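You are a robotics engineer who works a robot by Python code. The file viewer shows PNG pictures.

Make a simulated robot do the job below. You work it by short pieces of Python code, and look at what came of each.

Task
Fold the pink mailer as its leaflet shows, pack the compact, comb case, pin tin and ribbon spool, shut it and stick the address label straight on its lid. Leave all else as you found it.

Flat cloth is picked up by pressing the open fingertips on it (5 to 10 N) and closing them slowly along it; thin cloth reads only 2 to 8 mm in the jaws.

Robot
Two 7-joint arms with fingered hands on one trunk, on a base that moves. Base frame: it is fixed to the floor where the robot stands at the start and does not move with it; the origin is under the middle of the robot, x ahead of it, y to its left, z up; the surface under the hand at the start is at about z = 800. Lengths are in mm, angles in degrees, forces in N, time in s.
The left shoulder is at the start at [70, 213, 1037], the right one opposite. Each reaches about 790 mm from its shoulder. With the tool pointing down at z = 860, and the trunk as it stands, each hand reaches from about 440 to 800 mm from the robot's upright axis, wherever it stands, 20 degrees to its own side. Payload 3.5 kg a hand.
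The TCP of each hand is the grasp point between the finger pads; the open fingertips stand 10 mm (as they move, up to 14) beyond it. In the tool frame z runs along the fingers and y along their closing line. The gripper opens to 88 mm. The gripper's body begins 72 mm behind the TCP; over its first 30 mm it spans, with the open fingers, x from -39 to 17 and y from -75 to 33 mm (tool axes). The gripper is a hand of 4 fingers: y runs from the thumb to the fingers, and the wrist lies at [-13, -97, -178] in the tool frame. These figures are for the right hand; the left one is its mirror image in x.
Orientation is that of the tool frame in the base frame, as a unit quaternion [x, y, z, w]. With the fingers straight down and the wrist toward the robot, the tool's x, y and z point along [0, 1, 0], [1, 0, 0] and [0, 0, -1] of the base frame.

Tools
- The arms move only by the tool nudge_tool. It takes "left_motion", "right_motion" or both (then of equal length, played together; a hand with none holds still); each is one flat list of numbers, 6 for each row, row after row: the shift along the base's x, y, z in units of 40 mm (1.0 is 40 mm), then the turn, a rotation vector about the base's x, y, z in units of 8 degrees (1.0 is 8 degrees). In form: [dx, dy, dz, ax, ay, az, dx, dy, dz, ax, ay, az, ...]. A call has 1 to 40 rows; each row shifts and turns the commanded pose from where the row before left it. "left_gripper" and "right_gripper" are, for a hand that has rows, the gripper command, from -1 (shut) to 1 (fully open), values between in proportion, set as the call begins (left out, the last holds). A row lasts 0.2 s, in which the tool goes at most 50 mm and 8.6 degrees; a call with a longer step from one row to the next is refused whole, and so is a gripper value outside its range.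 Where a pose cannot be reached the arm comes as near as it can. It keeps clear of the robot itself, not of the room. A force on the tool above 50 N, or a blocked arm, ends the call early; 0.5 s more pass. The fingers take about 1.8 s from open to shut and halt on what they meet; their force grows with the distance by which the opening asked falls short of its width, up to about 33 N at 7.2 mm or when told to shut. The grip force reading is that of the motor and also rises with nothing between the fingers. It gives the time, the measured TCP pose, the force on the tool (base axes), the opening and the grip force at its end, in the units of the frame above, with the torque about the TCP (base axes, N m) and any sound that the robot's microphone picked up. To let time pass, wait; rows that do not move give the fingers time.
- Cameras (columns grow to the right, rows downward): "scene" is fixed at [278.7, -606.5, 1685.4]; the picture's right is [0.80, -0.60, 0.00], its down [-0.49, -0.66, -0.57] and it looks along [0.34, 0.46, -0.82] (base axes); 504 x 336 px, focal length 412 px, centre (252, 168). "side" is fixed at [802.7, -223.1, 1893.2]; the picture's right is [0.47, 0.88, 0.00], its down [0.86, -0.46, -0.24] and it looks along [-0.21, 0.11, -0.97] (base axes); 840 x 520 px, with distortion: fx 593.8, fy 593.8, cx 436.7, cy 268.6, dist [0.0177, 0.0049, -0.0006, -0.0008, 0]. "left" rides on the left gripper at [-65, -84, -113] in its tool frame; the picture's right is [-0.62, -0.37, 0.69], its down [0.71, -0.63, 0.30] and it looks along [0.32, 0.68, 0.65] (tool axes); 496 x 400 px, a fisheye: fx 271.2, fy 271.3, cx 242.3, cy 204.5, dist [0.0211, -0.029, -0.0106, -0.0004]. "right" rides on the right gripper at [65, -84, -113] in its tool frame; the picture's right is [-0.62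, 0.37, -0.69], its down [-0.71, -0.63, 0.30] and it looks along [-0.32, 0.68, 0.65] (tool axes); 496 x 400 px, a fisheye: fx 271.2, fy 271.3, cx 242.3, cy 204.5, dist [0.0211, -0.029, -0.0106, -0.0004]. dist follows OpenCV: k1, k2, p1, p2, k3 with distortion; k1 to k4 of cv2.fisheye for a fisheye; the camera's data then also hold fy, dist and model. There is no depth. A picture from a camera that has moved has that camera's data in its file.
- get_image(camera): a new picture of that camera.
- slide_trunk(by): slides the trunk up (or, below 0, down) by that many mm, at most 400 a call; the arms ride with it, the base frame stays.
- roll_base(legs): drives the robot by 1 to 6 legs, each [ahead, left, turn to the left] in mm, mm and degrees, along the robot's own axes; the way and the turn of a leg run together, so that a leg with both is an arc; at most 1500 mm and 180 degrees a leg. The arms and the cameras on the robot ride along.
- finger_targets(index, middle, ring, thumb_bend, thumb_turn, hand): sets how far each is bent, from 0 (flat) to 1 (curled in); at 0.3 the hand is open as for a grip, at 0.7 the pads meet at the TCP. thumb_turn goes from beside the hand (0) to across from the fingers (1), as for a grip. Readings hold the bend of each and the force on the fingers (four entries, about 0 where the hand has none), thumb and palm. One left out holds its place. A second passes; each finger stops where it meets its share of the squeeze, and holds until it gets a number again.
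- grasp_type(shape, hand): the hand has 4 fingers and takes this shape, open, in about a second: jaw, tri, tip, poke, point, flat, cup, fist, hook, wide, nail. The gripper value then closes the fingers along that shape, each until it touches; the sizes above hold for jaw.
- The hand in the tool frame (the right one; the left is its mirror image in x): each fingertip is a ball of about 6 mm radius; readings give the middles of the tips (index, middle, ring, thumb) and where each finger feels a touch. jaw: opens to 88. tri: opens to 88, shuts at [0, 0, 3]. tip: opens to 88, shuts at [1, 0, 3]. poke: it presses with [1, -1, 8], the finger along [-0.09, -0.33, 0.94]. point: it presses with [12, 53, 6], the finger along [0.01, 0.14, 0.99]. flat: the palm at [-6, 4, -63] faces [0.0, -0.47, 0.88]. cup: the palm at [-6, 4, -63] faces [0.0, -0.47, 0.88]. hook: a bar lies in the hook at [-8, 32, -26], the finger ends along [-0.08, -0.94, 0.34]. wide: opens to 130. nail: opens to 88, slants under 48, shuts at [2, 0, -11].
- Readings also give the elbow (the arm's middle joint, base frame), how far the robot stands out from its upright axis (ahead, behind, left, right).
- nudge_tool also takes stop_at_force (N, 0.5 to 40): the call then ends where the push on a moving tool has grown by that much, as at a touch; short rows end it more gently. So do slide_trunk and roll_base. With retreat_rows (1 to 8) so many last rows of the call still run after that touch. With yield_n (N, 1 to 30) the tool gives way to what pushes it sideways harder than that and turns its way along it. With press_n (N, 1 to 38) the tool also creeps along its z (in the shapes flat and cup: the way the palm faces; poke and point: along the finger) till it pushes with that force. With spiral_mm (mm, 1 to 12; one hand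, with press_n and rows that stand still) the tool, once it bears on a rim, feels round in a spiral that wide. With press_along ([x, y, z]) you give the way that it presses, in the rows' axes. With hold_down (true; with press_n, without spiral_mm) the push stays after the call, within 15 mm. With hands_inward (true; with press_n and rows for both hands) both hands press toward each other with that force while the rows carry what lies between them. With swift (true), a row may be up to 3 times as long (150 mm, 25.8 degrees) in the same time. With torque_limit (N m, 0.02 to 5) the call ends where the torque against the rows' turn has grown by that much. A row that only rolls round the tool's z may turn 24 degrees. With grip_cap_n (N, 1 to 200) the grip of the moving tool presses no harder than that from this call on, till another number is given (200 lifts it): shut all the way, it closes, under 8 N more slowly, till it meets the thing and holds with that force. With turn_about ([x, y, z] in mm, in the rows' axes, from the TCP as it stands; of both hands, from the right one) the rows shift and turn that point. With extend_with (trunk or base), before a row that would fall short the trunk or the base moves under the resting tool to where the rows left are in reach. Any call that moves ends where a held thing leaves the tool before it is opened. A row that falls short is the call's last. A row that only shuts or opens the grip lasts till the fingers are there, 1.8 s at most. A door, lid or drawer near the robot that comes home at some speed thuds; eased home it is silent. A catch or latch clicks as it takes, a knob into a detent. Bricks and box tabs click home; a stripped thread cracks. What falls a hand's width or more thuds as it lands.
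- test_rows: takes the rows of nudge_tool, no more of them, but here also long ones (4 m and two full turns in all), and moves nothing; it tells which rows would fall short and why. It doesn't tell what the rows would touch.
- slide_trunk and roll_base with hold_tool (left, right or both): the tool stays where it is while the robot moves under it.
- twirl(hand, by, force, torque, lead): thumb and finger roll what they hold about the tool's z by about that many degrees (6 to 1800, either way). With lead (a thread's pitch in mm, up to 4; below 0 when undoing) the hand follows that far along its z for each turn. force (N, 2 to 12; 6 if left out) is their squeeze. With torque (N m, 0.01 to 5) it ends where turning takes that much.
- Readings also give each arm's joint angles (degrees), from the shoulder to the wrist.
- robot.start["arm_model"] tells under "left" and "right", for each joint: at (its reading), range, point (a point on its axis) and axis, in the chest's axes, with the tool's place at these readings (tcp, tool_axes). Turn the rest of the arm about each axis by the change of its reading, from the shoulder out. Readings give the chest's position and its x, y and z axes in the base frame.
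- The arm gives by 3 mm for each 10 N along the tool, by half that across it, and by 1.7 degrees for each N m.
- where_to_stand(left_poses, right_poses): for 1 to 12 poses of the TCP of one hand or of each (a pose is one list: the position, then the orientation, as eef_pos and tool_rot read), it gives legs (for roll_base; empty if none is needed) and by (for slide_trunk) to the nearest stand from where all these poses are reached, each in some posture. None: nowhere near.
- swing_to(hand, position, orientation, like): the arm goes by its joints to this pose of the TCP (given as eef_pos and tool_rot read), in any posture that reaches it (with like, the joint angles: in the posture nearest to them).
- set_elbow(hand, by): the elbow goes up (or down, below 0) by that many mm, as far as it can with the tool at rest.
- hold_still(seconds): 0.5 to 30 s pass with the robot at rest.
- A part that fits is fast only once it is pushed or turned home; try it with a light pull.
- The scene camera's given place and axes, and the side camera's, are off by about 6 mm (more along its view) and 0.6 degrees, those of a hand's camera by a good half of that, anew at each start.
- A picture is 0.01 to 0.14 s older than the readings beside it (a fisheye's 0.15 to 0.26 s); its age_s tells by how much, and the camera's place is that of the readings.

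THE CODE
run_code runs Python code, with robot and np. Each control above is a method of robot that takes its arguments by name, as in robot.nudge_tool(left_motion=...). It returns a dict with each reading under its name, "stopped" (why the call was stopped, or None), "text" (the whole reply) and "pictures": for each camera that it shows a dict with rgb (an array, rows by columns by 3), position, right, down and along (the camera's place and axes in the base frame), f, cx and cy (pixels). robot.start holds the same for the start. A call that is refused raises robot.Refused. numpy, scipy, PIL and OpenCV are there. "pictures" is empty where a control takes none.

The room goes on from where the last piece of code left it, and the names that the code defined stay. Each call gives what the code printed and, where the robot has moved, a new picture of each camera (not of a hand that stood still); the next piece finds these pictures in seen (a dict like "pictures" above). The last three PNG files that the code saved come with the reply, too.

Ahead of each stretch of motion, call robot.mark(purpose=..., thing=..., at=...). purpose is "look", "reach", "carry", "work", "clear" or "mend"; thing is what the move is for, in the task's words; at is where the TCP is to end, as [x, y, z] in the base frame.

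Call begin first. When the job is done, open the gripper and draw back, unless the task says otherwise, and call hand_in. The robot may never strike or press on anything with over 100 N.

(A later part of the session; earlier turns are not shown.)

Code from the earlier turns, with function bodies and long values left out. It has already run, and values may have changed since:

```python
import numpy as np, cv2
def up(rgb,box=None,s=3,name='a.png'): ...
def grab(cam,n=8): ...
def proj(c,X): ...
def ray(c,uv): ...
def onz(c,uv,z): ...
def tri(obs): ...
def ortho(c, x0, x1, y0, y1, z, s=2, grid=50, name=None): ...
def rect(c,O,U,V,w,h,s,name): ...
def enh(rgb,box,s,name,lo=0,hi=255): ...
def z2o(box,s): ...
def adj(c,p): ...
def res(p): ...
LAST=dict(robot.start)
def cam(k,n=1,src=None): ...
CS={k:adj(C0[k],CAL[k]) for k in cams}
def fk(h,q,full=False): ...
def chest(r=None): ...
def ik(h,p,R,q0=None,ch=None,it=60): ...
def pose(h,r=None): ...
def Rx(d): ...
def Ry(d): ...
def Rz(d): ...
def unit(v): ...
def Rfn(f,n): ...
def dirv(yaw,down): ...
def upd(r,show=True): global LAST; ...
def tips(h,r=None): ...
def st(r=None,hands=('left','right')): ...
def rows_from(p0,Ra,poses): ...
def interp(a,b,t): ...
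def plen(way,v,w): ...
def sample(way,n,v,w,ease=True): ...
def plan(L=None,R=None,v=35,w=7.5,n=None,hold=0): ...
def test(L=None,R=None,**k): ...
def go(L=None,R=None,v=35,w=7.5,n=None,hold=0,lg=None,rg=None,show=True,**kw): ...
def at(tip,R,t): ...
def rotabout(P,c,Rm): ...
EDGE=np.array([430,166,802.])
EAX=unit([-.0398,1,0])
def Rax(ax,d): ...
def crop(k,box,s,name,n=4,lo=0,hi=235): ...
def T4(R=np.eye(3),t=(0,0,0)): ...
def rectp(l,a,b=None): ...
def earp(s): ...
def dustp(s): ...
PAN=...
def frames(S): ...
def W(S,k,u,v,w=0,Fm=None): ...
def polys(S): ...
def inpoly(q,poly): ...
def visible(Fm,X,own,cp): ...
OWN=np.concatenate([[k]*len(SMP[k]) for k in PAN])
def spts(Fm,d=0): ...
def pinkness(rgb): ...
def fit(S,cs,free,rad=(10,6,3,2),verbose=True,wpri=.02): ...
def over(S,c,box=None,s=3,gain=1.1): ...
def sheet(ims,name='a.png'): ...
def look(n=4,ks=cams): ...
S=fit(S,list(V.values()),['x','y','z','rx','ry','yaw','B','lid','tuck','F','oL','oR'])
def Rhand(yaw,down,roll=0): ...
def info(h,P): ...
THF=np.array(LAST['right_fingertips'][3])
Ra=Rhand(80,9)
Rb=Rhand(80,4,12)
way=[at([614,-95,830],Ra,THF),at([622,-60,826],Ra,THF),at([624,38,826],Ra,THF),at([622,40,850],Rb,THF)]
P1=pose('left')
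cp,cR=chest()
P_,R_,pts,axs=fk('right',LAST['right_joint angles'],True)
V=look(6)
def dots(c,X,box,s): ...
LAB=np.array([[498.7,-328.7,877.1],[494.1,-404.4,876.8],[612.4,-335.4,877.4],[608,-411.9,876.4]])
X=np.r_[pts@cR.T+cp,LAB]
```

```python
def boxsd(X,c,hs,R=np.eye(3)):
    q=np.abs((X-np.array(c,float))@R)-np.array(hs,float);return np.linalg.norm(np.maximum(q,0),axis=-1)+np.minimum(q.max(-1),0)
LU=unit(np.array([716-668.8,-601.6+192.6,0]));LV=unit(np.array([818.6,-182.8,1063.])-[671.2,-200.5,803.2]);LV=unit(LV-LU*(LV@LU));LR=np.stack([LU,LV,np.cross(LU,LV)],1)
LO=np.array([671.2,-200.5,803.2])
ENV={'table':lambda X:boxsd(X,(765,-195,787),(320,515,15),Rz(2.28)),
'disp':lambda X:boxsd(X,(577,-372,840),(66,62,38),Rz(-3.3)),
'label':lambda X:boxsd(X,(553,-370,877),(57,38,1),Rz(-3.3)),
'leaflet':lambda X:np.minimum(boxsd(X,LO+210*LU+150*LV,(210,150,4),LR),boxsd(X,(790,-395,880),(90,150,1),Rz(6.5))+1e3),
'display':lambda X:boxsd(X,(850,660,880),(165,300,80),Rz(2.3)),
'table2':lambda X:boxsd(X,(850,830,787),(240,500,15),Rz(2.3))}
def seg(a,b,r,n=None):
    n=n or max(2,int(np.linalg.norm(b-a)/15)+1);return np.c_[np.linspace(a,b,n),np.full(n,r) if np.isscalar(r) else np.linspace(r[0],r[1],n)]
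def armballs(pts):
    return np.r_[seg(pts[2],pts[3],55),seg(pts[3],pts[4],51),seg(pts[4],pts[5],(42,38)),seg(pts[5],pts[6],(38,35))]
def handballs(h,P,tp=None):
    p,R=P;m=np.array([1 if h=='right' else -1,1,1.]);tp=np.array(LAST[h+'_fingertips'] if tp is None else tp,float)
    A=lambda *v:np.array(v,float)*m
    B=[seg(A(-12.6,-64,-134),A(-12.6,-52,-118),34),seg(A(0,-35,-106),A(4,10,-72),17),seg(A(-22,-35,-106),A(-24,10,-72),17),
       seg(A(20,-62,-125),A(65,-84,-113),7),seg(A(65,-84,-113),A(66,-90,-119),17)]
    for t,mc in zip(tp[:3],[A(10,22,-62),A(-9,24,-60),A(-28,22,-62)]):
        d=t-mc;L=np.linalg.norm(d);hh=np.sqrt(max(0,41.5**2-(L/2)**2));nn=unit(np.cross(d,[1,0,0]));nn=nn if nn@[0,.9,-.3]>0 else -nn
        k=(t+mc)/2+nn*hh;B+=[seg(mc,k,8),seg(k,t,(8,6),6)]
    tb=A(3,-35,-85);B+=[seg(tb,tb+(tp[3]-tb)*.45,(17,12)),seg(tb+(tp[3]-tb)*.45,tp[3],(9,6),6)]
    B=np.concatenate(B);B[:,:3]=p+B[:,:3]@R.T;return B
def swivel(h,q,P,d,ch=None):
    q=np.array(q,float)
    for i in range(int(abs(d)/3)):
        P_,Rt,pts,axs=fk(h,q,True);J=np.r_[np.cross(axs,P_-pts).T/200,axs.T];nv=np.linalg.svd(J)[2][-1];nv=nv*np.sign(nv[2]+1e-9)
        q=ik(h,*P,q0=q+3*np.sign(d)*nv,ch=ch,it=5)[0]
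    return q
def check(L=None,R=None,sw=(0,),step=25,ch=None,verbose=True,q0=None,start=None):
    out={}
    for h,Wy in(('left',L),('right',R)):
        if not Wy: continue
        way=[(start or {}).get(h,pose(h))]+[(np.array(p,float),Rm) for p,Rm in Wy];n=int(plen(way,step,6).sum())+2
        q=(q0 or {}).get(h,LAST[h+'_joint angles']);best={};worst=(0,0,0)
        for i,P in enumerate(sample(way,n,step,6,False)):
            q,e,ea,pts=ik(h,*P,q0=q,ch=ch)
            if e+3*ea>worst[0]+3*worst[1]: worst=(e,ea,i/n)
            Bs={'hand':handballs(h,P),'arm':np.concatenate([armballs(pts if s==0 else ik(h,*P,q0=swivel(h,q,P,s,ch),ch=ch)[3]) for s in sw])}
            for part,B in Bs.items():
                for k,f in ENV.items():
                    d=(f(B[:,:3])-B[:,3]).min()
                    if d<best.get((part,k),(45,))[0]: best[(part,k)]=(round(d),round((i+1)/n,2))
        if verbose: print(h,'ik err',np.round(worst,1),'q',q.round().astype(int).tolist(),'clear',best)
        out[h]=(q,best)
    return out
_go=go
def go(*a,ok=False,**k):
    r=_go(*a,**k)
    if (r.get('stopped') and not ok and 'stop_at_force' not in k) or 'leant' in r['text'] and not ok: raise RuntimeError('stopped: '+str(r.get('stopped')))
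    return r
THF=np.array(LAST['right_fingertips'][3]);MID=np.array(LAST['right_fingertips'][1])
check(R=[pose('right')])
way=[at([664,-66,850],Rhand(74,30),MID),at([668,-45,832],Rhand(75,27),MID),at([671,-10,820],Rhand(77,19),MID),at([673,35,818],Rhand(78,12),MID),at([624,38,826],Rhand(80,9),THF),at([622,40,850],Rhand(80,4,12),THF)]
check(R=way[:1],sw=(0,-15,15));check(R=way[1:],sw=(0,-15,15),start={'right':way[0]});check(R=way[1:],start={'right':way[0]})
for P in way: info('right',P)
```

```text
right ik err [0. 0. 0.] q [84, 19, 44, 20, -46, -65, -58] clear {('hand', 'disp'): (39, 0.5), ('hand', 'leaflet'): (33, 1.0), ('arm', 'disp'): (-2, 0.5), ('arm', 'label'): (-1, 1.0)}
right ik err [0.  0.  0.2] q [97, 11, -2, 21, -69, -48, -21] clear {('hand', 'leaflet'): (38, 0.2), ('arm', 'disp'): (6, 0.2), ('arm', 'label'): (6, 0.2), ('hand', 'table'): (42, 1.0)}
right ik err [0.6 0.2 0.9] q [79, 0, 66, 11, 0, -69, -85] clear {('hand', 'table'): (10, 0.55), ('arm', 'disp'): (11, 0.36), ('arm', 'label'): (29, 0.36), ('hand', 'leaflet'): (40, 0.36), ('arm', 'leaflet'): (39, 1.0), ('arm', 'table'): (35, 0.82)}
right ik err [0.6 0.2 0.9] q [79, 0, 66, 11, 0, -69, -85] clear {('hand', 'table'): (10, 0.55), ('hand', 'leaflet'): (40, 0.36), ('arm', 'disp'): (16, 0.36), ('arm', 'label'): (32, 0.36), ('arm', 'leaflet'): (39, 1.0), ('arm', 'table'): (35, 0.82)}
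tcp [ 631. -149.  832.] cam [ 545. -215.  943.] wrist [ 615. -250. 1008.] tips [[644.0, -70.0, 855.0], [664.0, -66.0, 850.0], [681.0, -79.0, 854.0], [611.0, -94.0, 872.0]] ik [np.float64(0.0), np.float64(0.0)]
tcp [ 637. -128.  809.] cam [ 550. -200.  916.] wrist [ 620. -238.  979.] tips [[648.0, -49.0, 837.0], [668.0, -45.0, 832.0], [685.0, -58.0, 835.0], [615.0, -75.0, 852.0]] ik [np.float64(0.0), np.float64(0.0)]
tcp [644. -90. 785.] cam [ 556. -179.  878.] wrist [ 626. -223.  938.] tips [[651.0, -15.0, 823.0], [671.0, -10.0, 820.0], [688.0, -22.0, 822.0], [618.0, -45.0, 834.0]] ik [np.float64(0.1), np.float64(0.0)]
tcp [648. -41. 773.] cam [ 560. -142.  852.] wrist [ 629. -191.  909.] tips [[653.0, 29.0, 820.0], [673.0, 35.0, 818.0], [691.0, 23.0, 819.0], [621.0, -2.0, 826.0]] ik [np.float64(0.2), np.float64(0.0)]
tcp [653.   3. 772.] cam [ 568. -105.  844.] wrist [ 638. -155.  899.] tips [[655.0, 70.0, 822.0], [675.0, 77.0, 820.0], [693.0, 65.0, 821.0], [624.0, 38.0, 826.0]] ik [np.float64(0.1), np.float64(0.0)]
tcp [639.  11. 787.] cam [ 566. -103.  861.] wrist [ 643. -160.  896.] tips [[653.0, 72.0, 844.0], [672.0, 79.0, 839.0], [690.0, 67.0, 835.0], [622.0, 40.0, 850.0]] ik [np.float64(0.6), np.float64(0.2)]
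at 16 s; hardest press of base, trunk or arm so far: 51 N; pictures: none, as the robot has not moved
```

```python
way=[at([660,-68,856],Rhand(72,31),MID),at([664,-45,834],Rhand(73,28),MID),at([668,-10,821],Rhand(74,20),MID),at([672,35,818],Rhand(76,12),MID),at([622,38,826],Rhand(76,9),THF),at([620,40,850],Rhand(76,4,12),THF)]
robot.mark(purpose='mend',thing='right forearm off the label dispenser',at=way[0][0].round().tolist())
up1=interp(pose('right'),way[0],.5);up1=(up1[0]+[0,0,10],up1[1])
r=go(R=[up1,way[0]],ok=True)
robot.mark(purpose='work',thing='pink mailer',at=[441,165,816])
P0=pose('left')
r=go(L=[rotabout(P0,EDGE,Rax(EAX,-d)) for d in(4,8,12,16,18.5)],w=2.5,press_n=5,hold_down=True)
print(tips('left'),LAST['right_elbow'])
check(R=way[1:],sw=(0,-10,10))
V=look()
S=fit(S,list(V.values()),['x','y','z','rx','ry','yaw','B','lid','F'])
for k,u,v in [('B',0,-112),('lid',0,-104),('dR',57,63),('dR',57,114),('eBR',68,49)]: print(k,u,v,W(S,k,u,v))
```

```text
t 18.4 stopped: None
    right joints allow a turn about the tool's z of: [40.0, 0.0] | the right forearm leant on something, up to 6 N | hardest press of base, trunk or arm so far: 51 N | stops so far: 1
   left [445.1 166.7 811.5] F [-2.3  1.3  7.6] w 65.2 ff [0.0, 7.6, 0.0, 0.0, 0.1, 0.0] q [144, 12, 20, 134, 26, 24, 6]
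   right [ 625.7 -150.4  837.9] F [-0.6 -0.3  1. ] w 0.0 ff [0.0, 0.0, 0.1, 0.1, 0.0, 0.0] q [105, 5, -22, 34, -73, -29, -19]
t 20.7 stopped: None
    left joints allow a turn about the tool's z of: [0.0, 0.0] | hardest press of base, trunk or arm so far: 51 N | stops so far: 1
   left [438.1 166.1 815.1] F [-0.5 -0.3  6.3] w 66.3 ff [0.1, 1.1, 0.1, 0.0, 5.2, 0.0] q [138, -2, 20, 144, 37, 54, 31]
   right [ 625.3 -150.6  837.8] F [ 0.3  0.2 -0.7] w 0.0 ff [0.0, 0.0, 0.0, 0.1, 0.0, 0.1] q [105, 5, -22, 35, -73, -29, -19]
[[474.9 161.4 823.2]
 [476.5 175.5 825. ]
 [475.1 189.6 827.6]
 [401.6 166.6 801.6]] [356.9, -247.9, 1088.3]
right ik err [0.1 0.  0. ] q [79, 5, 47, 19, -37, -56, -50] clear {('hand', 'table'): (11, 0.64), ('arm', 'disp'): (16, 0.45), ('arm', 'label'): (33, 0.45), ('arm', 'table'): (31, 1.0)}
{'x': 471.4, 'y': 135.4, 'z': 815.3, 'rx': 1.9, 'ry': -15.4, 'yaw': -4.0, 'B': 1.1, 'lid': -1.8, 'F': 5.4} n [625, 796, 313, 217] med 0.68
B 0 -112 [534.7  18.7 831.1]
lid 0 -104 [599.8  22.1 850.6]
dR 57 63 [657.  -39.5 864.8]
dR 57 114 [706.2 -42.9 877.7]
eBR 68 49 [577.4 -52.4 842.9]
at 21 s; hardest press of base, trunk or arm so far: 51 N; pictures: scene, right, left, side
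```

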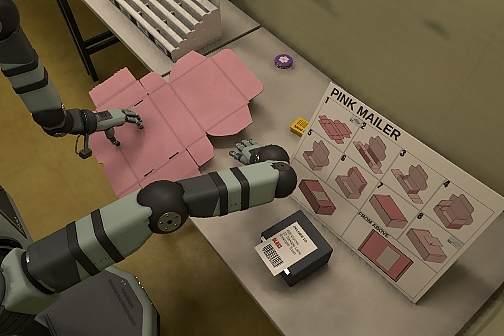

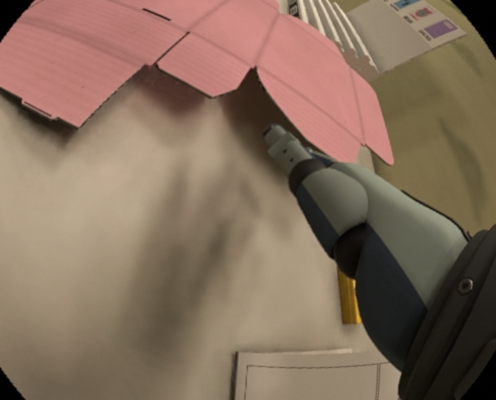

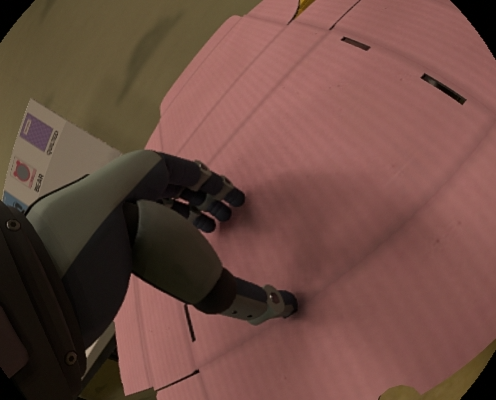

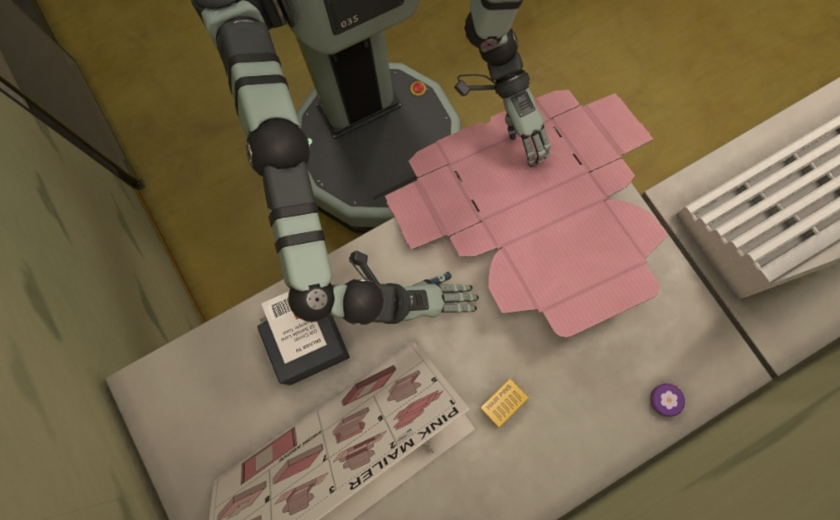

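```python
robot.mark(purpose='reach',thing='pink mailer',at=way[-1][0].round().tolist())
r=go(R=way[1:],v=18,w=5)
print(tips('right'))
```

```text
t 24.1 stopped: None
    right joints allow a turn about the tool's z of: [0.0, 0.0] | hardest press of base, trunk or arm so far: 51 N | stops so far: 1
   left [441.  166.6 815.8] F [-1.9 -0.3  3.6] w 63.2 ff [0.0, 3.0, 0.0, 0.0, 2.2, 0.0] q [139, -2, 20, 144, 37, 54, 31]
   right [634.2  10.2 786.9] F [ 1.3 -0.6 -1.2] w 0.0 ff [0.1, 0.1, 0.0, 0.1, 0.1, 0.9] q [80, 5, 44, 21, -41, -54, -46]
[[651.9  69.9 843.3]
 [671.8  75.2 838.9]
 [688.4  62.1 834.8]
 [619.   39.8 849.6]]
at 24 s; hardest press of base, trunk or arm so far: 51 N; pictures: scene, right, left, side
```

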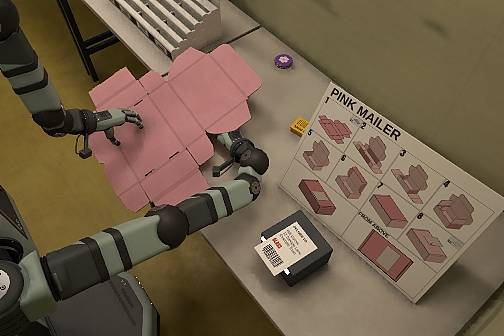

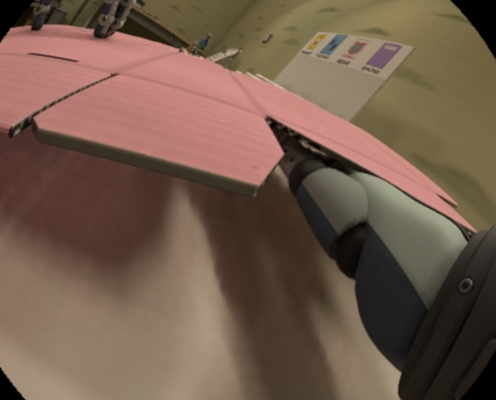

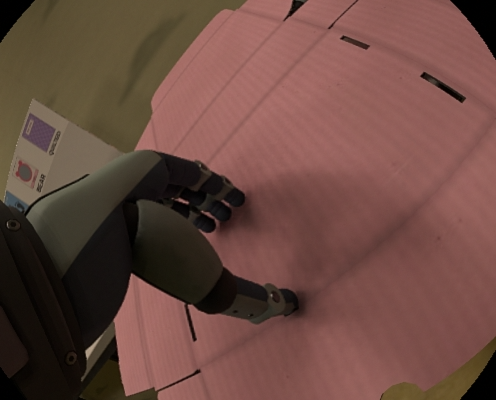

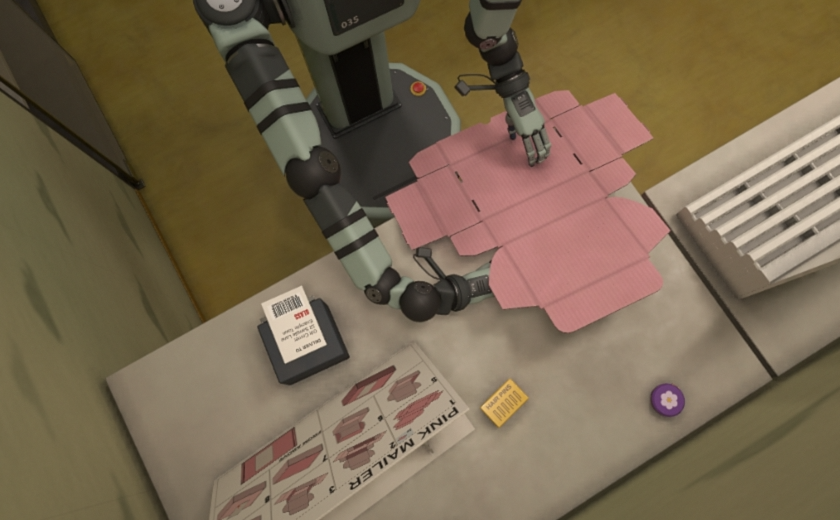

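```python
robot.mark(purpose='work',thing='pink mailer',at=[446,166,811])
P1=pose('left')
r=go(L=[rotabout(P1,EDGE,Rax(EAX,d)) for d in(4,8,12,16,17.5)],w=2.5,press_n=12,hold_down=True,hold=2)
print(tips('left'))
V=look()
S.update(x=472,y=136,z=803.7,rx=0,ry=0,B=24,lid=2,F=0)
S=fit(S,list(V.values()),['x','y','z','rx','ry','yaw','B','lid','dR','dL','eBR'])
sheet([over(S,V['side'],s=800),over(S,V['scene'],s=800)],'a.png')
```

```text
t 26.8 stopped: None
    left joints allow a turn about the tool's z of: [200.0, -210.0] | hardest press of base, trunk or arm so far: 51 N | stops so far: 1
   left [446.3 166.5 814.1] F [-3.1  0.8 11.5] w 65.8 ff [0.0, 12.0, 0.0, 0.0, 0.1, 0.0] q [144, 12, 20, 135, 25, 26, 6]
   right [634.7  10.6 785.9] F [ 0.7 -0.2 -3. ] w 0.0 ff [0.1, 0.0, 0.0, 0.1, 3.9, 0.0] q [80, 5, 44, 21, -41, -54, -46]
[[483.9 161.9 811.7]
 [482.8 175.7 811.9]
 [485.2 190.2 815.6]
 [407.6 166.6 810.3]]
{'x': 472.0, 'y': 136.6, 'z': 807.7, 'rx': 0.7, 'ry': -2.6, 'yaw': -3.2, 'B': 25.7, 'lid': -5.5, 'dR': 14.4, 'dL': 1142.2, 'eBR': -1.4} n [547, 785, 175, 295] med 0.69
at 27 s; hardest press of base, trunk or arm so far: 51 N; pictures: scene, left, side, a.png
```

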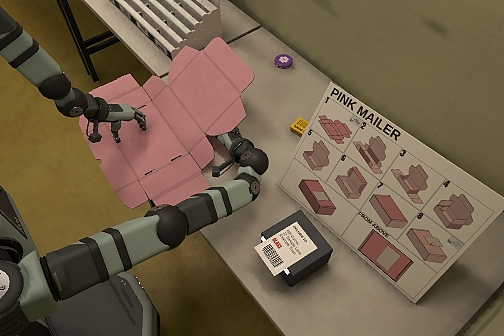

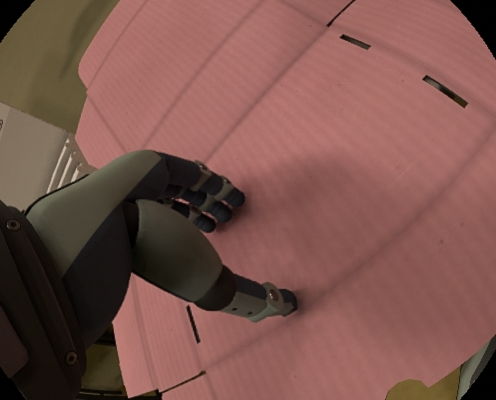

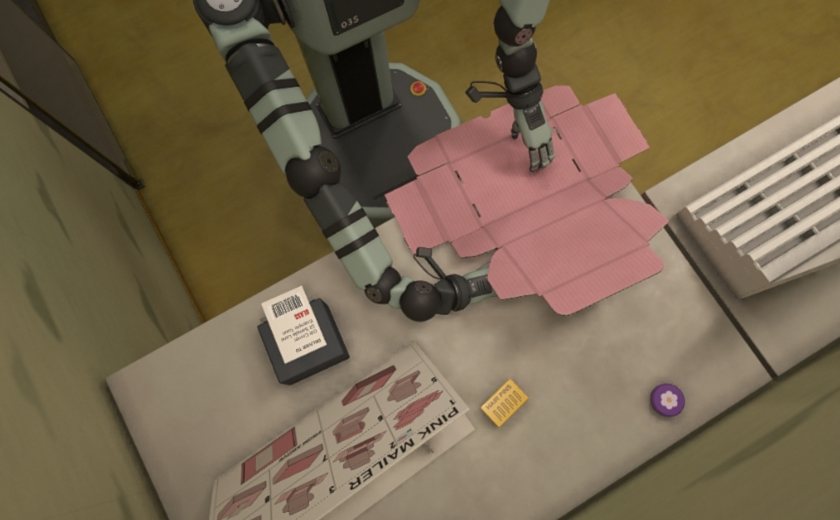

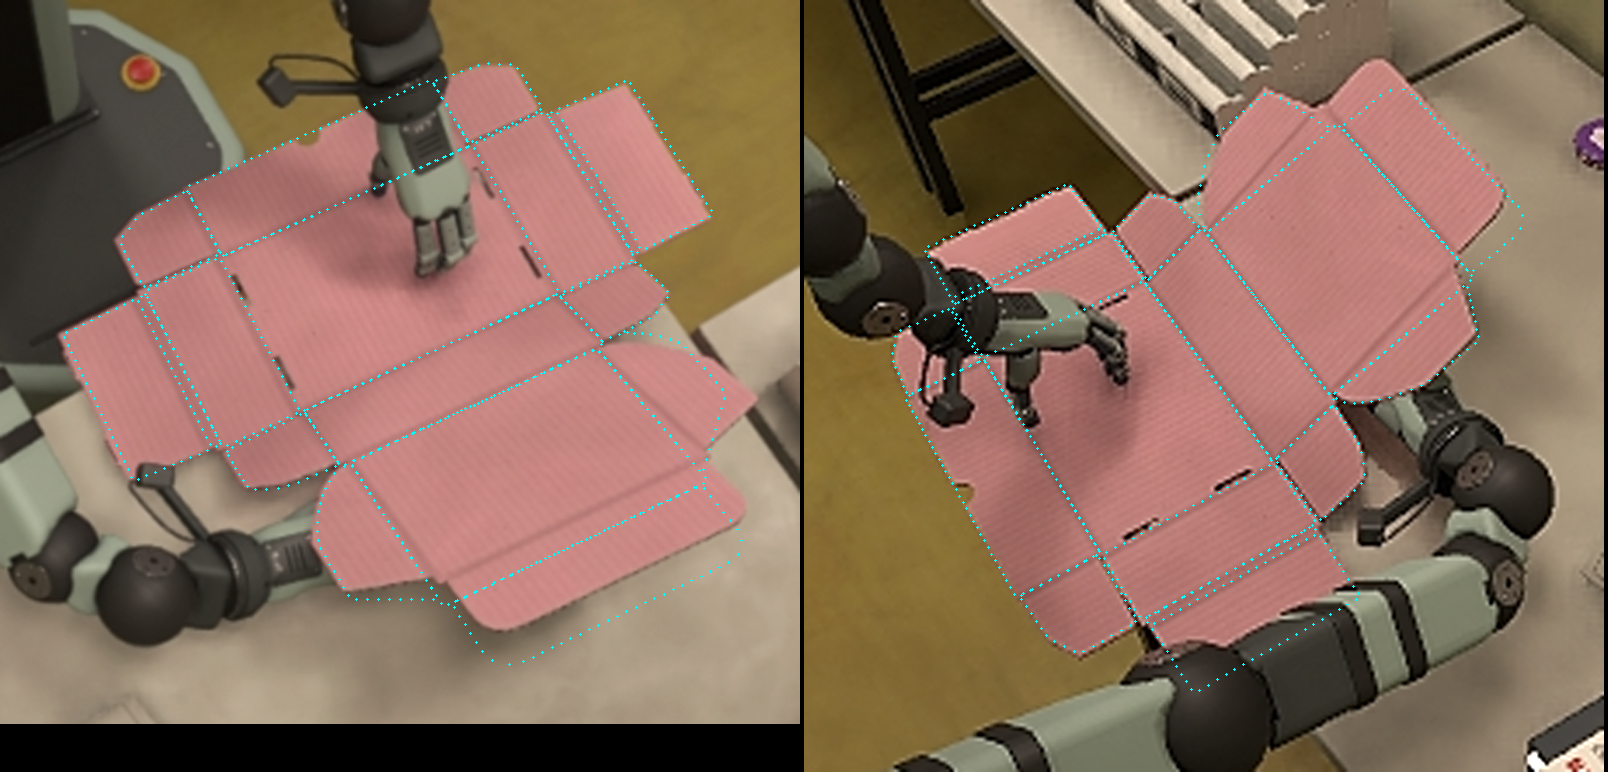

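```python
r=upd(robot.nudge_tool(left_motion=[0.]*18,press_n=21,hold_down=True))
print(tips('left'))
def masks(c):
    im=cv2.GaussianBlur(c['rgb'],(0,0),.7).astype(np.float32);pk=pinkness(im);lum=im.mean(2)
    P_=(pk>.11)&(lum>35)&(im[...,2]>.8*im[...,1])
    rob=(~P_)&((im[...,1]>=im[...,0]*.97)|(lum<55)&(im[...,2]>.75*im[...,0]))
    wgt=np.where(P_,1.,np.where(rob,0,-1.)).astype(np.float32)
    if c.get('model')=='fisheye':
        yy,xx=np.mgrid[:im.shape[0],:im.shape[1]];wgt[np.hypot(xx-c['cx'],yy-c['cy'])>272]=0;wgt*=.15
    return wgt
DEN={k:np.concatenate([np.linspace(p_,q_,max(2,int(np.linalg.norm(q_-p_)/20)+1),endpoint=False) for p_,q_ in zip(np.array(v[3],float),np.roll(np.array(v[3],float),-1,0))]) for k,v in PAN.items()}
def sil(S,c,Fm=None):
    Fm=Fm or frames(S);m=np.zeros(c['rgb'].shape[:2],np.uint8)
    for k in PAN:
        X=DEN[k]@Fm[k][:3,:2].T+Fm[k][:3,3];uv=np.clip(proj(c,X),-1500,2000)
        cv2.fillPoly(m,[np.round(uv*8).astype(np.int32)],1,shift=3)
    return m
def gfit(S,cs,free,span=30,stp=3,passes=2):
    S=dict(S);ws=[masks(c) for c in cs]
    def score(S):
        Fm=frames(S);return sum(float(w[sil(S,c,Fm)>0].sum()) for c,w in zip(cs,ws))
    for ps in range(passes):
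        for k in free:
            sp=span/(1+2*ps)*(.3 if k in('yaw','rx','ry') else 1);c0=S[k];cand=c0+np.linspace(-sp,sp,21)
            sc_=[score({**S,k:v})-1.0*abs(v-c0) for v in cand];S[k]=float(cand[int(np.argmax(sc_))])
    return S
# mark samples that lie on a crease, with the crease's name
CRE=np.array(['']*len(OWN),dtype=object);Sf={k:0. for k in S};Xf=spts(frames(Sf));Ff=frames(Sf)
for k,(par,o,yaw,poly) in PAN.items():
    if par is None: continue
    Mi=np.linalg.inv(Ff[k]);q=Xf@Mi[:3,:3].T+Mi[:3,3];vs=[v for u,v in poly if u==0]
    CRE[(np.abs(q[:,0])<.3)&(q[:,1]>min(vs)-8)&(q[:,1]<max(vs)+8)&((OWN==k)|(OWN==par))]=k
_vis0=visible
def fit2(S,cs,free,**k):
    global visible
    skip=np.array([c!='' and abs(S[c])<35 for c in CRE])
    visible=lambda Fm,X,own,cp:_vis0(Fm,X,own,cp)&~skip
    try: return fit(S,cs,free,**{'wpri':.15,'rad':(5,3,2),**k})
    finally: visible=_vis0
V=look()
S.update(x=472,y=136,z=803.7,rx=0,ry=0,B=28,lid=2,F=0,dL=0,dR=0,eBR=0,tuck=0,oL=0,oR=0)
S=gfit(S,[V['side'],V['scene']],['B','lid'])
S=fit2(S,list(V.values()),['x','y','z','rx','ry','yaw','B','lid','dR','dL','eBR','tuck','F'])
sheet([over(S,V['side'],s=700),over(S,V['scene'],s=700)],'a.png')
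```

```text
t 28.0 stopped: None
    left joints allow a turn about the tool's z of: [200.0, -220.0] | hardest press of base, trunk or arm so far: 51 N | stops so far: 1
   left [445.  166.2 812.2] F [-4.3  2.2 18.7] w 62.5 ff [0.1, 16.6, 0.1, 0.0, 2.4, 0.0] q [144, 12, 20, 135, 25, 26, 6]
   right [635.2  12.  784.9] F [ 0.8 -0.8 -3.2] w 0.0 ff [0.1, 0.1, 0.0, 0.0, 3.7, 0.1] q [80, 5, 44, 21, -40, -54, -46]
[[482.6 161.6 809.8]
 [482.9 175.8 810.5]
 [483.9 189.9 813.7]
 [404.9 166.7 809.4]]
{'x': 472.4, 'y': 134.9, 'z': 805.5, 'rx': 0.2, 'ry': 0.3, 'yaw': -3.2, 'B': 35.6, 'lid': 2.3, 'dR': 1.3, 'dL': -0.0, 'eBR': -1.9, 'tuck': 0.6, 'F': 0.5} n [373, 346, 148, 217] med 0.48
at 28 s; hardest press of base, trunk or arm so far: 51 N; pictures: scene, left, side, a.png
```

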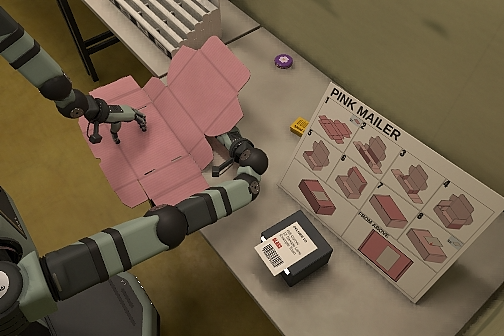

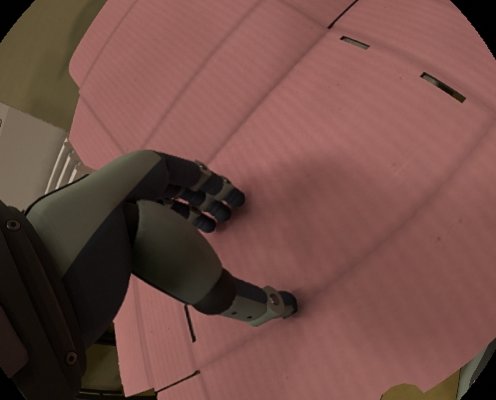

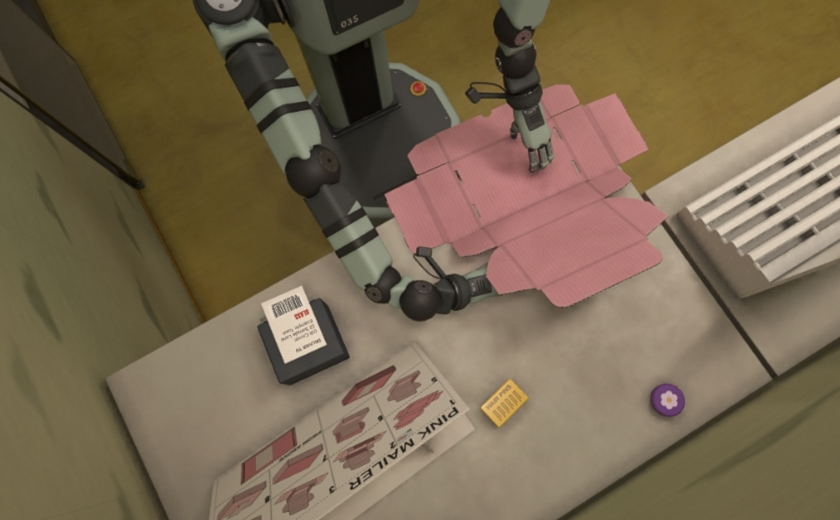

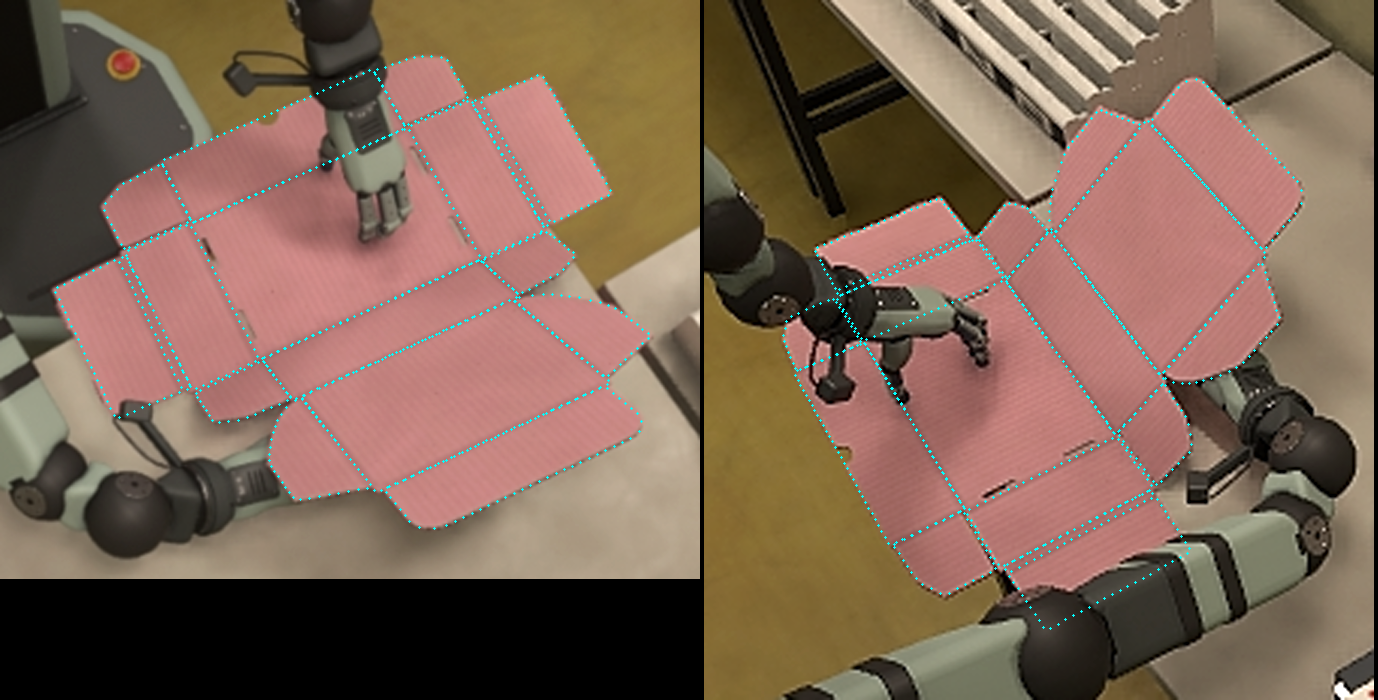

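```python
S.update(z=804.,rx=0,ry=0)
def B2W(X,S_=None):
    S_=S_ or S;return np.array([S_['x'],S_['y'],S_['z']])+np.asarray(X,float)@Rz(S_['yaw']).T
def W2B(X,S_=None):
    S_=S_ or S;return (np.asarray(X,float)-np.array([S_['x'],S_['y'],S_['z']]))@Rz(S_['yaw'])
def pdist(S_,B,lim=12):
    Fm=frames(S_);out={}
    for k in PAN:
        Mi=np.linalg.inv(Fm[k]);q=B[:,:3]@Mi[:3,:3].T+Mi[:3,3];P_=np.array(PAN[k][3],float)
        a_=P_[None];b_=np.roll(P_,-1,0)[None];qq=q[:,None,:2]
        t=np.clip(((qq-a_)*(b_-a_)).sum(-1)/((b_-a_)**2).sum(-1),0,1);e=np.linalg.norm(qq-a_-t[...,None]*(b_-a_),axis=-1).min(1)
        e[inpoly(q,PAN[k][3])]=0;d=np.hypot(e,q[:,2]+1)-1-B[:,3];i=int(np.argmin(d))
        if d[i]<lim: out[k]=(round(float(d[i])),i,[int(round(v)) for v in q[i]])
    return out
def hh(PL,PR,tl=None,tr=None):
    A=handballs('left',PL,tl);B=handballs('right',PR,tr)
    return round(float((np.linalg.norm(A[:,None,:3]-B[None,:,:3],axis=-1)-A[:,None,3]-B[None,:,3]).min()))
THF=np.array(LAST['right_fingertips'][3]);print(W2B(tips('right')[3]),len(handballs('right',pose('right'))))
def backpose(a,r=91):
    t=np.clip((a-30)/60,0,1)
    return at(B2W([73+r*np.cos(np.radians(a)),-86,r*np.sin(np.radians(a))]),Rhand(76+3*t,4+4*t,12-6*t),THF)
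for a in [30,45,60,75,90,97]:
    P=backpose(a);print(a,pdist({**S,'B':a+5,'lid':2},handballs('right',P)),hh(pose('left'),P),pdist({**S,'B':a+5,'lid':2},handballs('left',pose('left')),25))
arc=[backpose(a) for a in np.linspace(36,97,9)]
check(R=arc)
```

```text
[153.8 -84.7  43.7] 52
30 {'lid': (1, 51, [23, -86, -9]), 'dR': (-3, 4, [54, 43, -15])} 156 {'floor': (-1, 51, [-69, 28, 5]), 'F': (0, 51, [-4, -28, 5])}
45 {'lid': (1, 51, [23, -86, -9]), 'dR': (1, 4, [53, 43, -20])} 146 {'floor': (-1, 51, [-69, 28, 5]), 'F': (0, 51, [-4, -28, 5])}
60 {'lid': (1, 51, [23, -86, -9]), 'dR': (2, 49, [3, 24, -12])} 136 {'floor': (-1, 51, [-69, 28, 5]), 'F': (0, 51, [-4, -28, 5])}
75 {'lid': (1, 51, [23, -86, -9]), 'dR': (3, 49, [3, 24, -12])} 120 {'floor': (-1, 51, [-69, 28, 5]), 'F': (0, 51, [-4, -28, 5])}
90 {'lid': (1, 51, [23, -86, -9]), 'dR': (3, 49, [3, 24, -13])} 103 {'floor': (-1, 51, [-69, 28, 5]), 'F': (0, 51, [-4, -28, 5])}
97 {'lid': (1, 51, [23, -86, -9]), 'dR': (4, 49, [3, 23, -13])} 96 {'floor': (-1, 51, [-69, 28, 5]), 'F': (0, 51, [-4, -28, 5])}
right ik err [0.1 0.  0.2] q [114, 1, 1, 72, -61, -14, -43] clear {('hand', 'table'): (39, 0.17)}
at 28 s; hardest press of base, trunk or arm so far: 51 N; pictures: none, as the robot has not moved
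```

```python
robot.mark(purpose='work',thing='pink mailer back wall',at=arc[-1][0].round().tolist())
r=go(R=arc,v=10,hold=3)
print(tips('left'),W2B(tips('right')[3]),LAST['right_moment'])
V=look()
S.update(B=102,lid=2)
S=gfit(S,[V['side'],V['scene']],['B','lid'],span=15)
S=fit2(S,list(V.values()),['x','y','yaw','B','lid','dR','dL','eBR','eBL','tuck','F'])
sheet([over(S,V['side'],s=700),over(S,V['scene'],s=700)],'a.png')
```

```text
t 31.4 stopped: None
    right joints allow a turn about the tool's z of: [100.0, -30.0] | hardest press of base, trunk or arm so far: 51 N | stops so far: 1
   left [444.5 166.1 812.3] F [-4.1  1.2 22.3] w 64.7 ff [0.1, 13.5, 0.1, 0.0, 9.2, 0.0] q [143, 12, 20, 135, 25, 26, 6]
   right [549.   11.4 838.5] F [ 2.1 -0.4  1. ] w 0.0 ff [0.0, 0.1, 0.1, 0.0, 1.9, 0.1] q [114, 2, 3, 74, -60, -16, -45]
[[482.1 161.4 809.8]
 [483.6 174.6 810.3]
 [483.5 189.7 813.6]
 [406.  165.8 808.5]] [ 67.9 -88.   93.7] [0.03, 0.1, -0.03]
{'x': 473.4, 'y': 136.4, 'yaw': -3.5, 'B': 100.2, 'lid': 1.9, 'dR': -0.5, 'dL': -0.9, 'eBR': -1.6, 'eBL': 1.2, 'tuck': -0.9, 'F': 3.0} n [282, 259, 112, 247] med 0.5
at 31 s; hardest press of base, trunk or arm so far: 51 N; pictures: scene, right, side, a.png
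```

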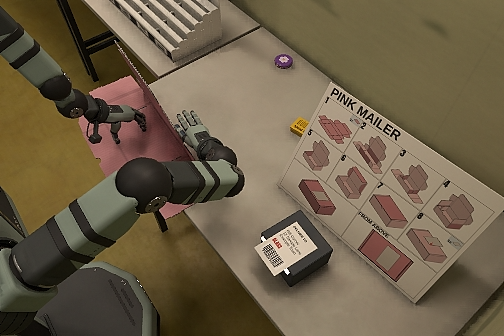

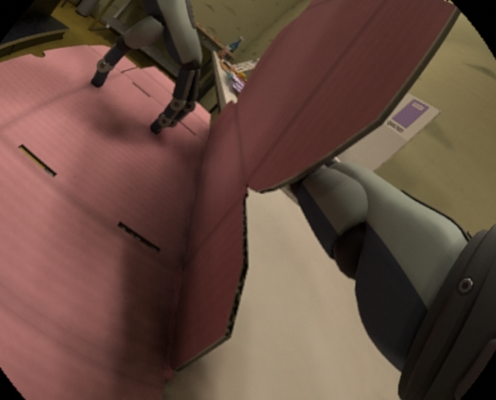

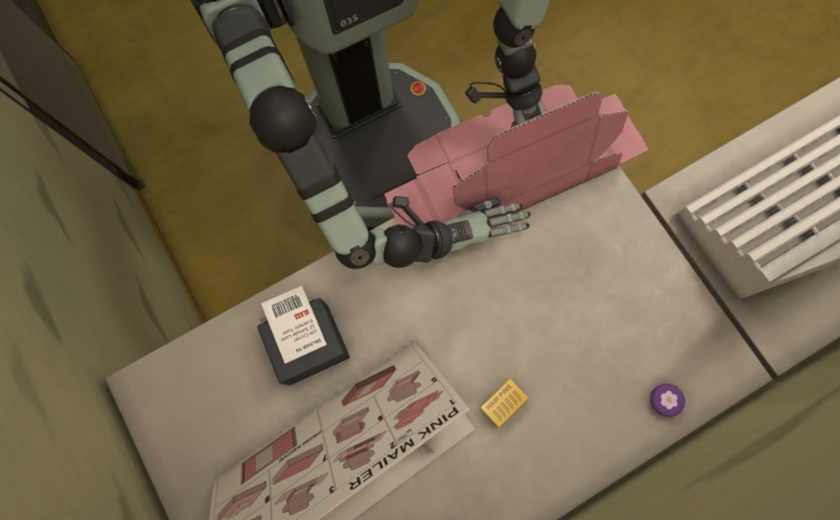

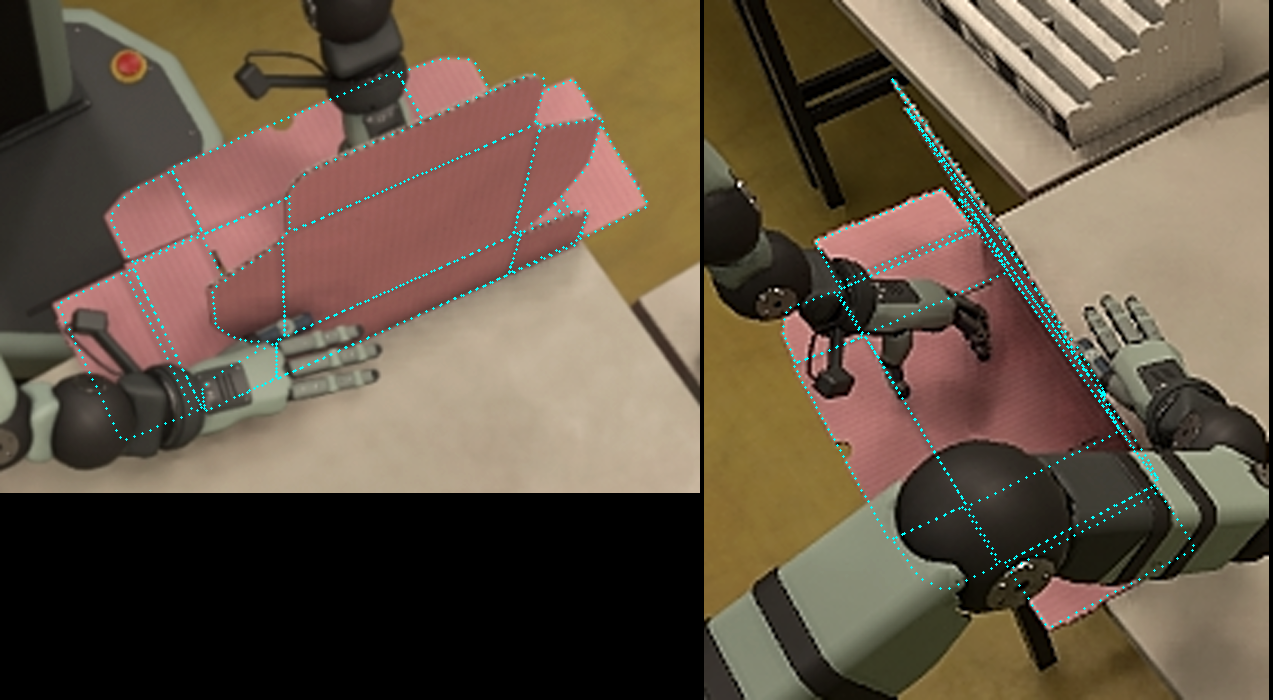

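```python
robot.mark(purpose='clear',thing='pink mailer back wall',at=backpose(68)[0].round().tolist())
r=go(R=[backpose(a) for a in(85,76,68)],v=12,hold=2)
V=look()
S.update(B=85,lid=0)
S=gfit(S,[V['side'],V['scene']],['B','lid'],span=20)
S=fit2(S,list(V.values()),['x','y','yaw','B','lid','dR','dL','eBR','eBL','tuck','F'])
sheet([over(S,V['side'],s=600),over(S,V['scene'],s=600)],'a.png')
```

```text
t 33.9 stopped: None
    right joints allow a turn about the tool's z of: [140.0, -10.0] | hardest press of base, trunk or arm so far: 51 N | stops so far: 1
   left [444.5 166.1 812.3] F [-3.7  3.4 22.4] w 65.9 ff [0.0, 12.0, 0.0, 0.0, 10.6, 0.0] q [143, 12, 20, 135, 25, 26, 6]
   right [596.4  10.3 828.2] F [1.4 0.2 0.7] w 0.0 ff [0.0, 0.0, 0.0, 0.0, 0.9, 0.1] q [103, 4, 10, 52, -58, -25, -36]
{'x': 472.5, 'y': 135.5, 'yaw': -3.5, 'B': 73.2, 'lid': 1.3, 'dR': 4.3, 'dL': -3.4, 'eBR': -0.2, 'eBL': 1.4, 'tuck': 3.2, 'F': 2.8} n [342, 306, 122, 217] med 0.44
at 34 s; hardest press of base, trunk or arm so far: 51 N; pictures: scene, right, side, a.png
```

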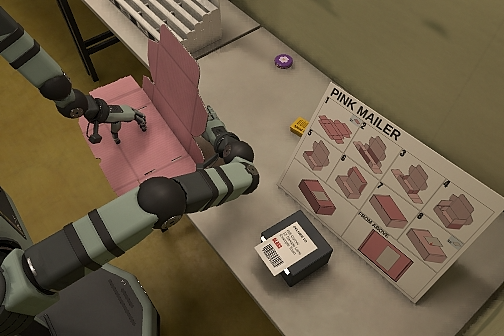

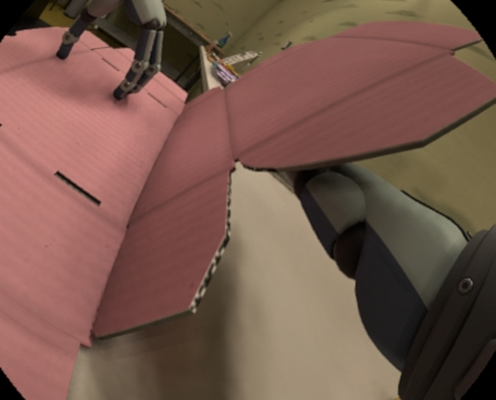

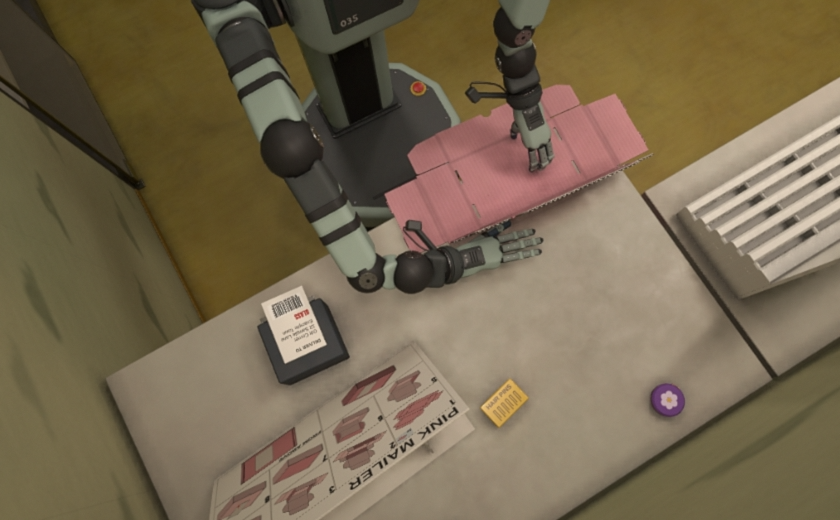

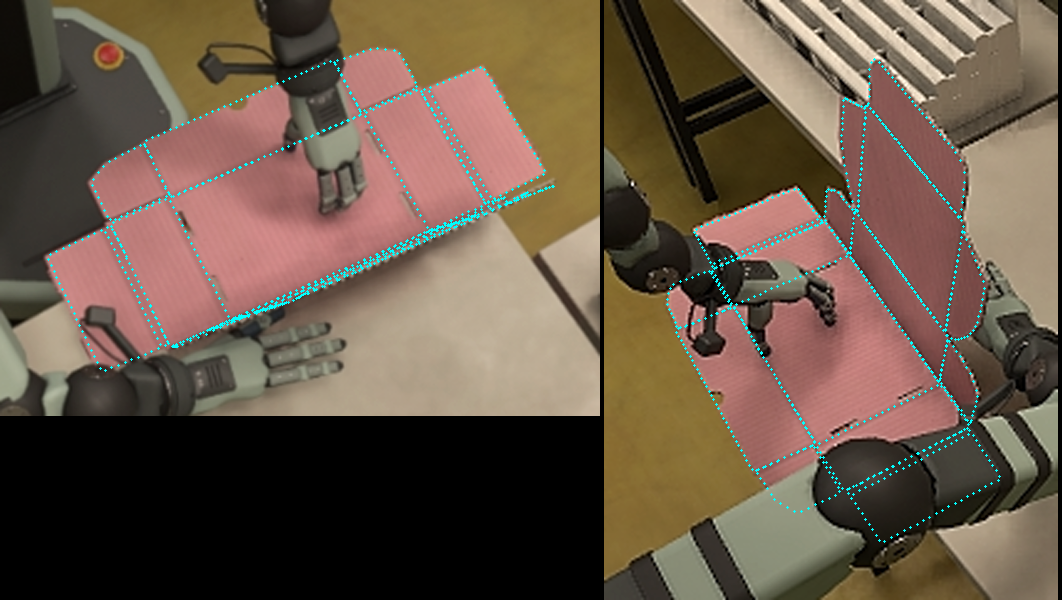

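```python
robot.mark(purpose='look',thing='pink mailer back wall',at=backpose(48)[0].round().tolist())
r=go(R=[backpose(a,93) for a in(58,48)],v=12,hold=2)
V=look()
S.update(B=58,lid=0)
S=gfit(S,[V['side'],V['scene']],['B','lid'],span=15)
S=fit2(S,list(V.values()),['x','y','yaw','B','lid'])
print(pdist(S,handballs('right',pose('right'))))
```

```text
t 35.5 stopped: None
    right joints allow a turn about the tool's z of: [140.0, 0.0] | hardest press of base, trunk or arm so far: 51 N | stops so far: 1
   left [444.7 166.2 812.3] F [-4.3  2.9 21.4] w 64.4 ff [0.0, 15.0, 0.1, 0.0, 7.3, 0.0] q [143, 12, 20, 135, 25, 26, 6]
   right [618.3  10.5 809.9] F [-0.4  0.   0.2] w 0.0 ff [0.1, 0.0, 0.0, 0.0, 0.0, 0.1] q [89, 6, 22, 31, -56, -38, -32]
{'x': 472.3, 'y': 133.5, 'yaw': -3.3, 'B': 60.2, 'lid': -1.1} n [375, 343, 137, 263] med 0.51
{'lid': (11, 51, [23, -84, -19])}
at 35 s; hardest press of base, trunk or arm so far: 51 N; pictures: scene, right, side
```

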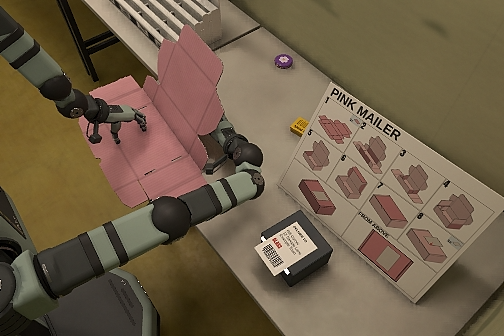

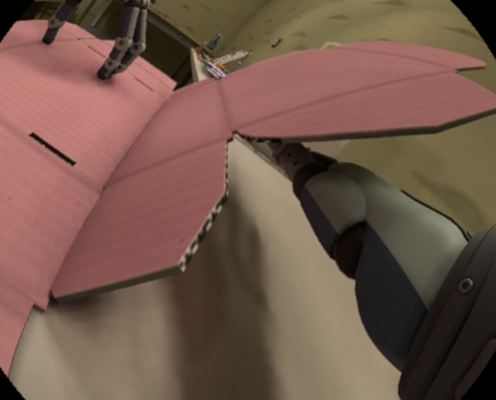

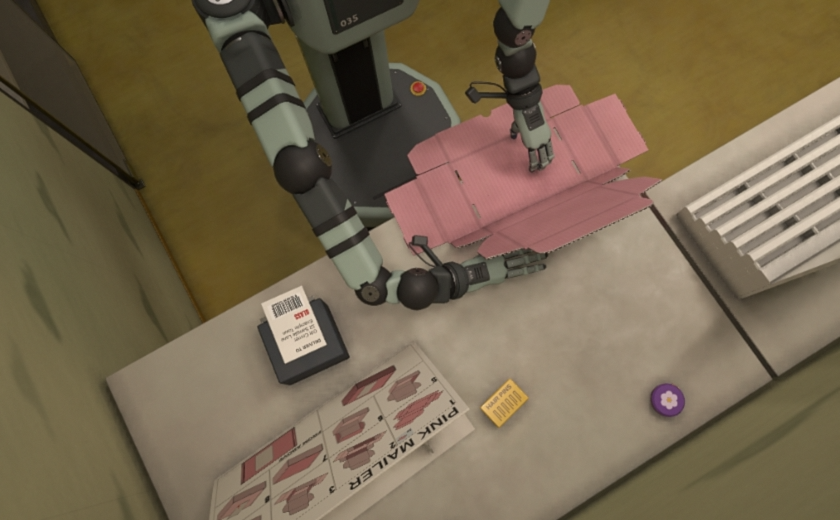

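```python
def armnow(h):
    cp,cR=chest();return armballs(fk(h,LAST[h+'_joint angles'],True)[2]@cR.T+cp)
def allballs(h,P=None,q0=None):
    if P is None: return np.r_[handballs(h,pose(h)),armnow(h)]
    return np.r_[handballs(h,P),armballs(ik(h,*P,q0=q0)[3])]
S.update(x=472.5,y=135.3,yaw=-3.4,dR=0,dL=0,eBR=0,eBL=0,tuck=0,F=0)
def backpose(a,r=91):
    t=np.clip((a-30)/60,0,1);t2=np.clip((a-90)/40,0,1)
    return at(B2W([73+r*np.cos(np.radians(a)),-86,r*np.sin(np.radians(a))]),Rhand(76+3*t,4+4*t+4*t2,12-6*t),THF)
for b in [115,120,124,128,132]:
    S_={**S,'B':b,'lid':1.5};P=backpose(b-4)
    print(b,'left',{k:v for k,v in pdist(S_,allballs('left'),30).items() if k not in('floor','F')},'right',pdist(S_,handballs('right',P)),hh(pose('left'),P))
```

```text
115 left {'B': (16, 27, [60, 41, 24]), 'lid': (17, 36, [-3, 58, 24])} right {'lid': (-1, 51, [24, -86, -7]), 'dR': (2, 49, [3, 24, -11])} 82
120 left {'B': (11, 36, [66, 58, 19]), 'lid': (11, 36, [-1, 58, 19])} right {'lid': (-1, 51, [24, -86, -7]), 'dR': (2, 49, [3, 24, -12])} 77
124 left {'B': (6, 36, [67, 58, 14]), 'lid': (6, 36, [0, 58, 14]), 'tuck': (16, 83, [92, 33, 48])} right {'lid': (-1, 51, [24, -86, -7]), 'dR': (3, 49, [3, 23, -12])} 74
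128 left {'B': (1, 36, [68, 58, 9]), 'lid': (1, 36, [1, 58, 9]), 'tuck': (0, 84, [79, 34, 35])} right {'lid': (-1, 51, [24, -86, -7]), 'dR': (3, 49, [3, 23, -12])} 71
132 left {'B': (-3, 36, [68, 58, 4]), 'lid': (-4, 89, [153, 38, 29]), 'tuck': (-16, 84, [80, 34, 15])} right {'lid': (-1, 51, [24, -86, -7]), 'dR': (3, 49, [3, 23, -12])} 69
at 35 s; hardest press of base, trunk or arm so far: 51 N; pictures: none, as the robot has not moved
```

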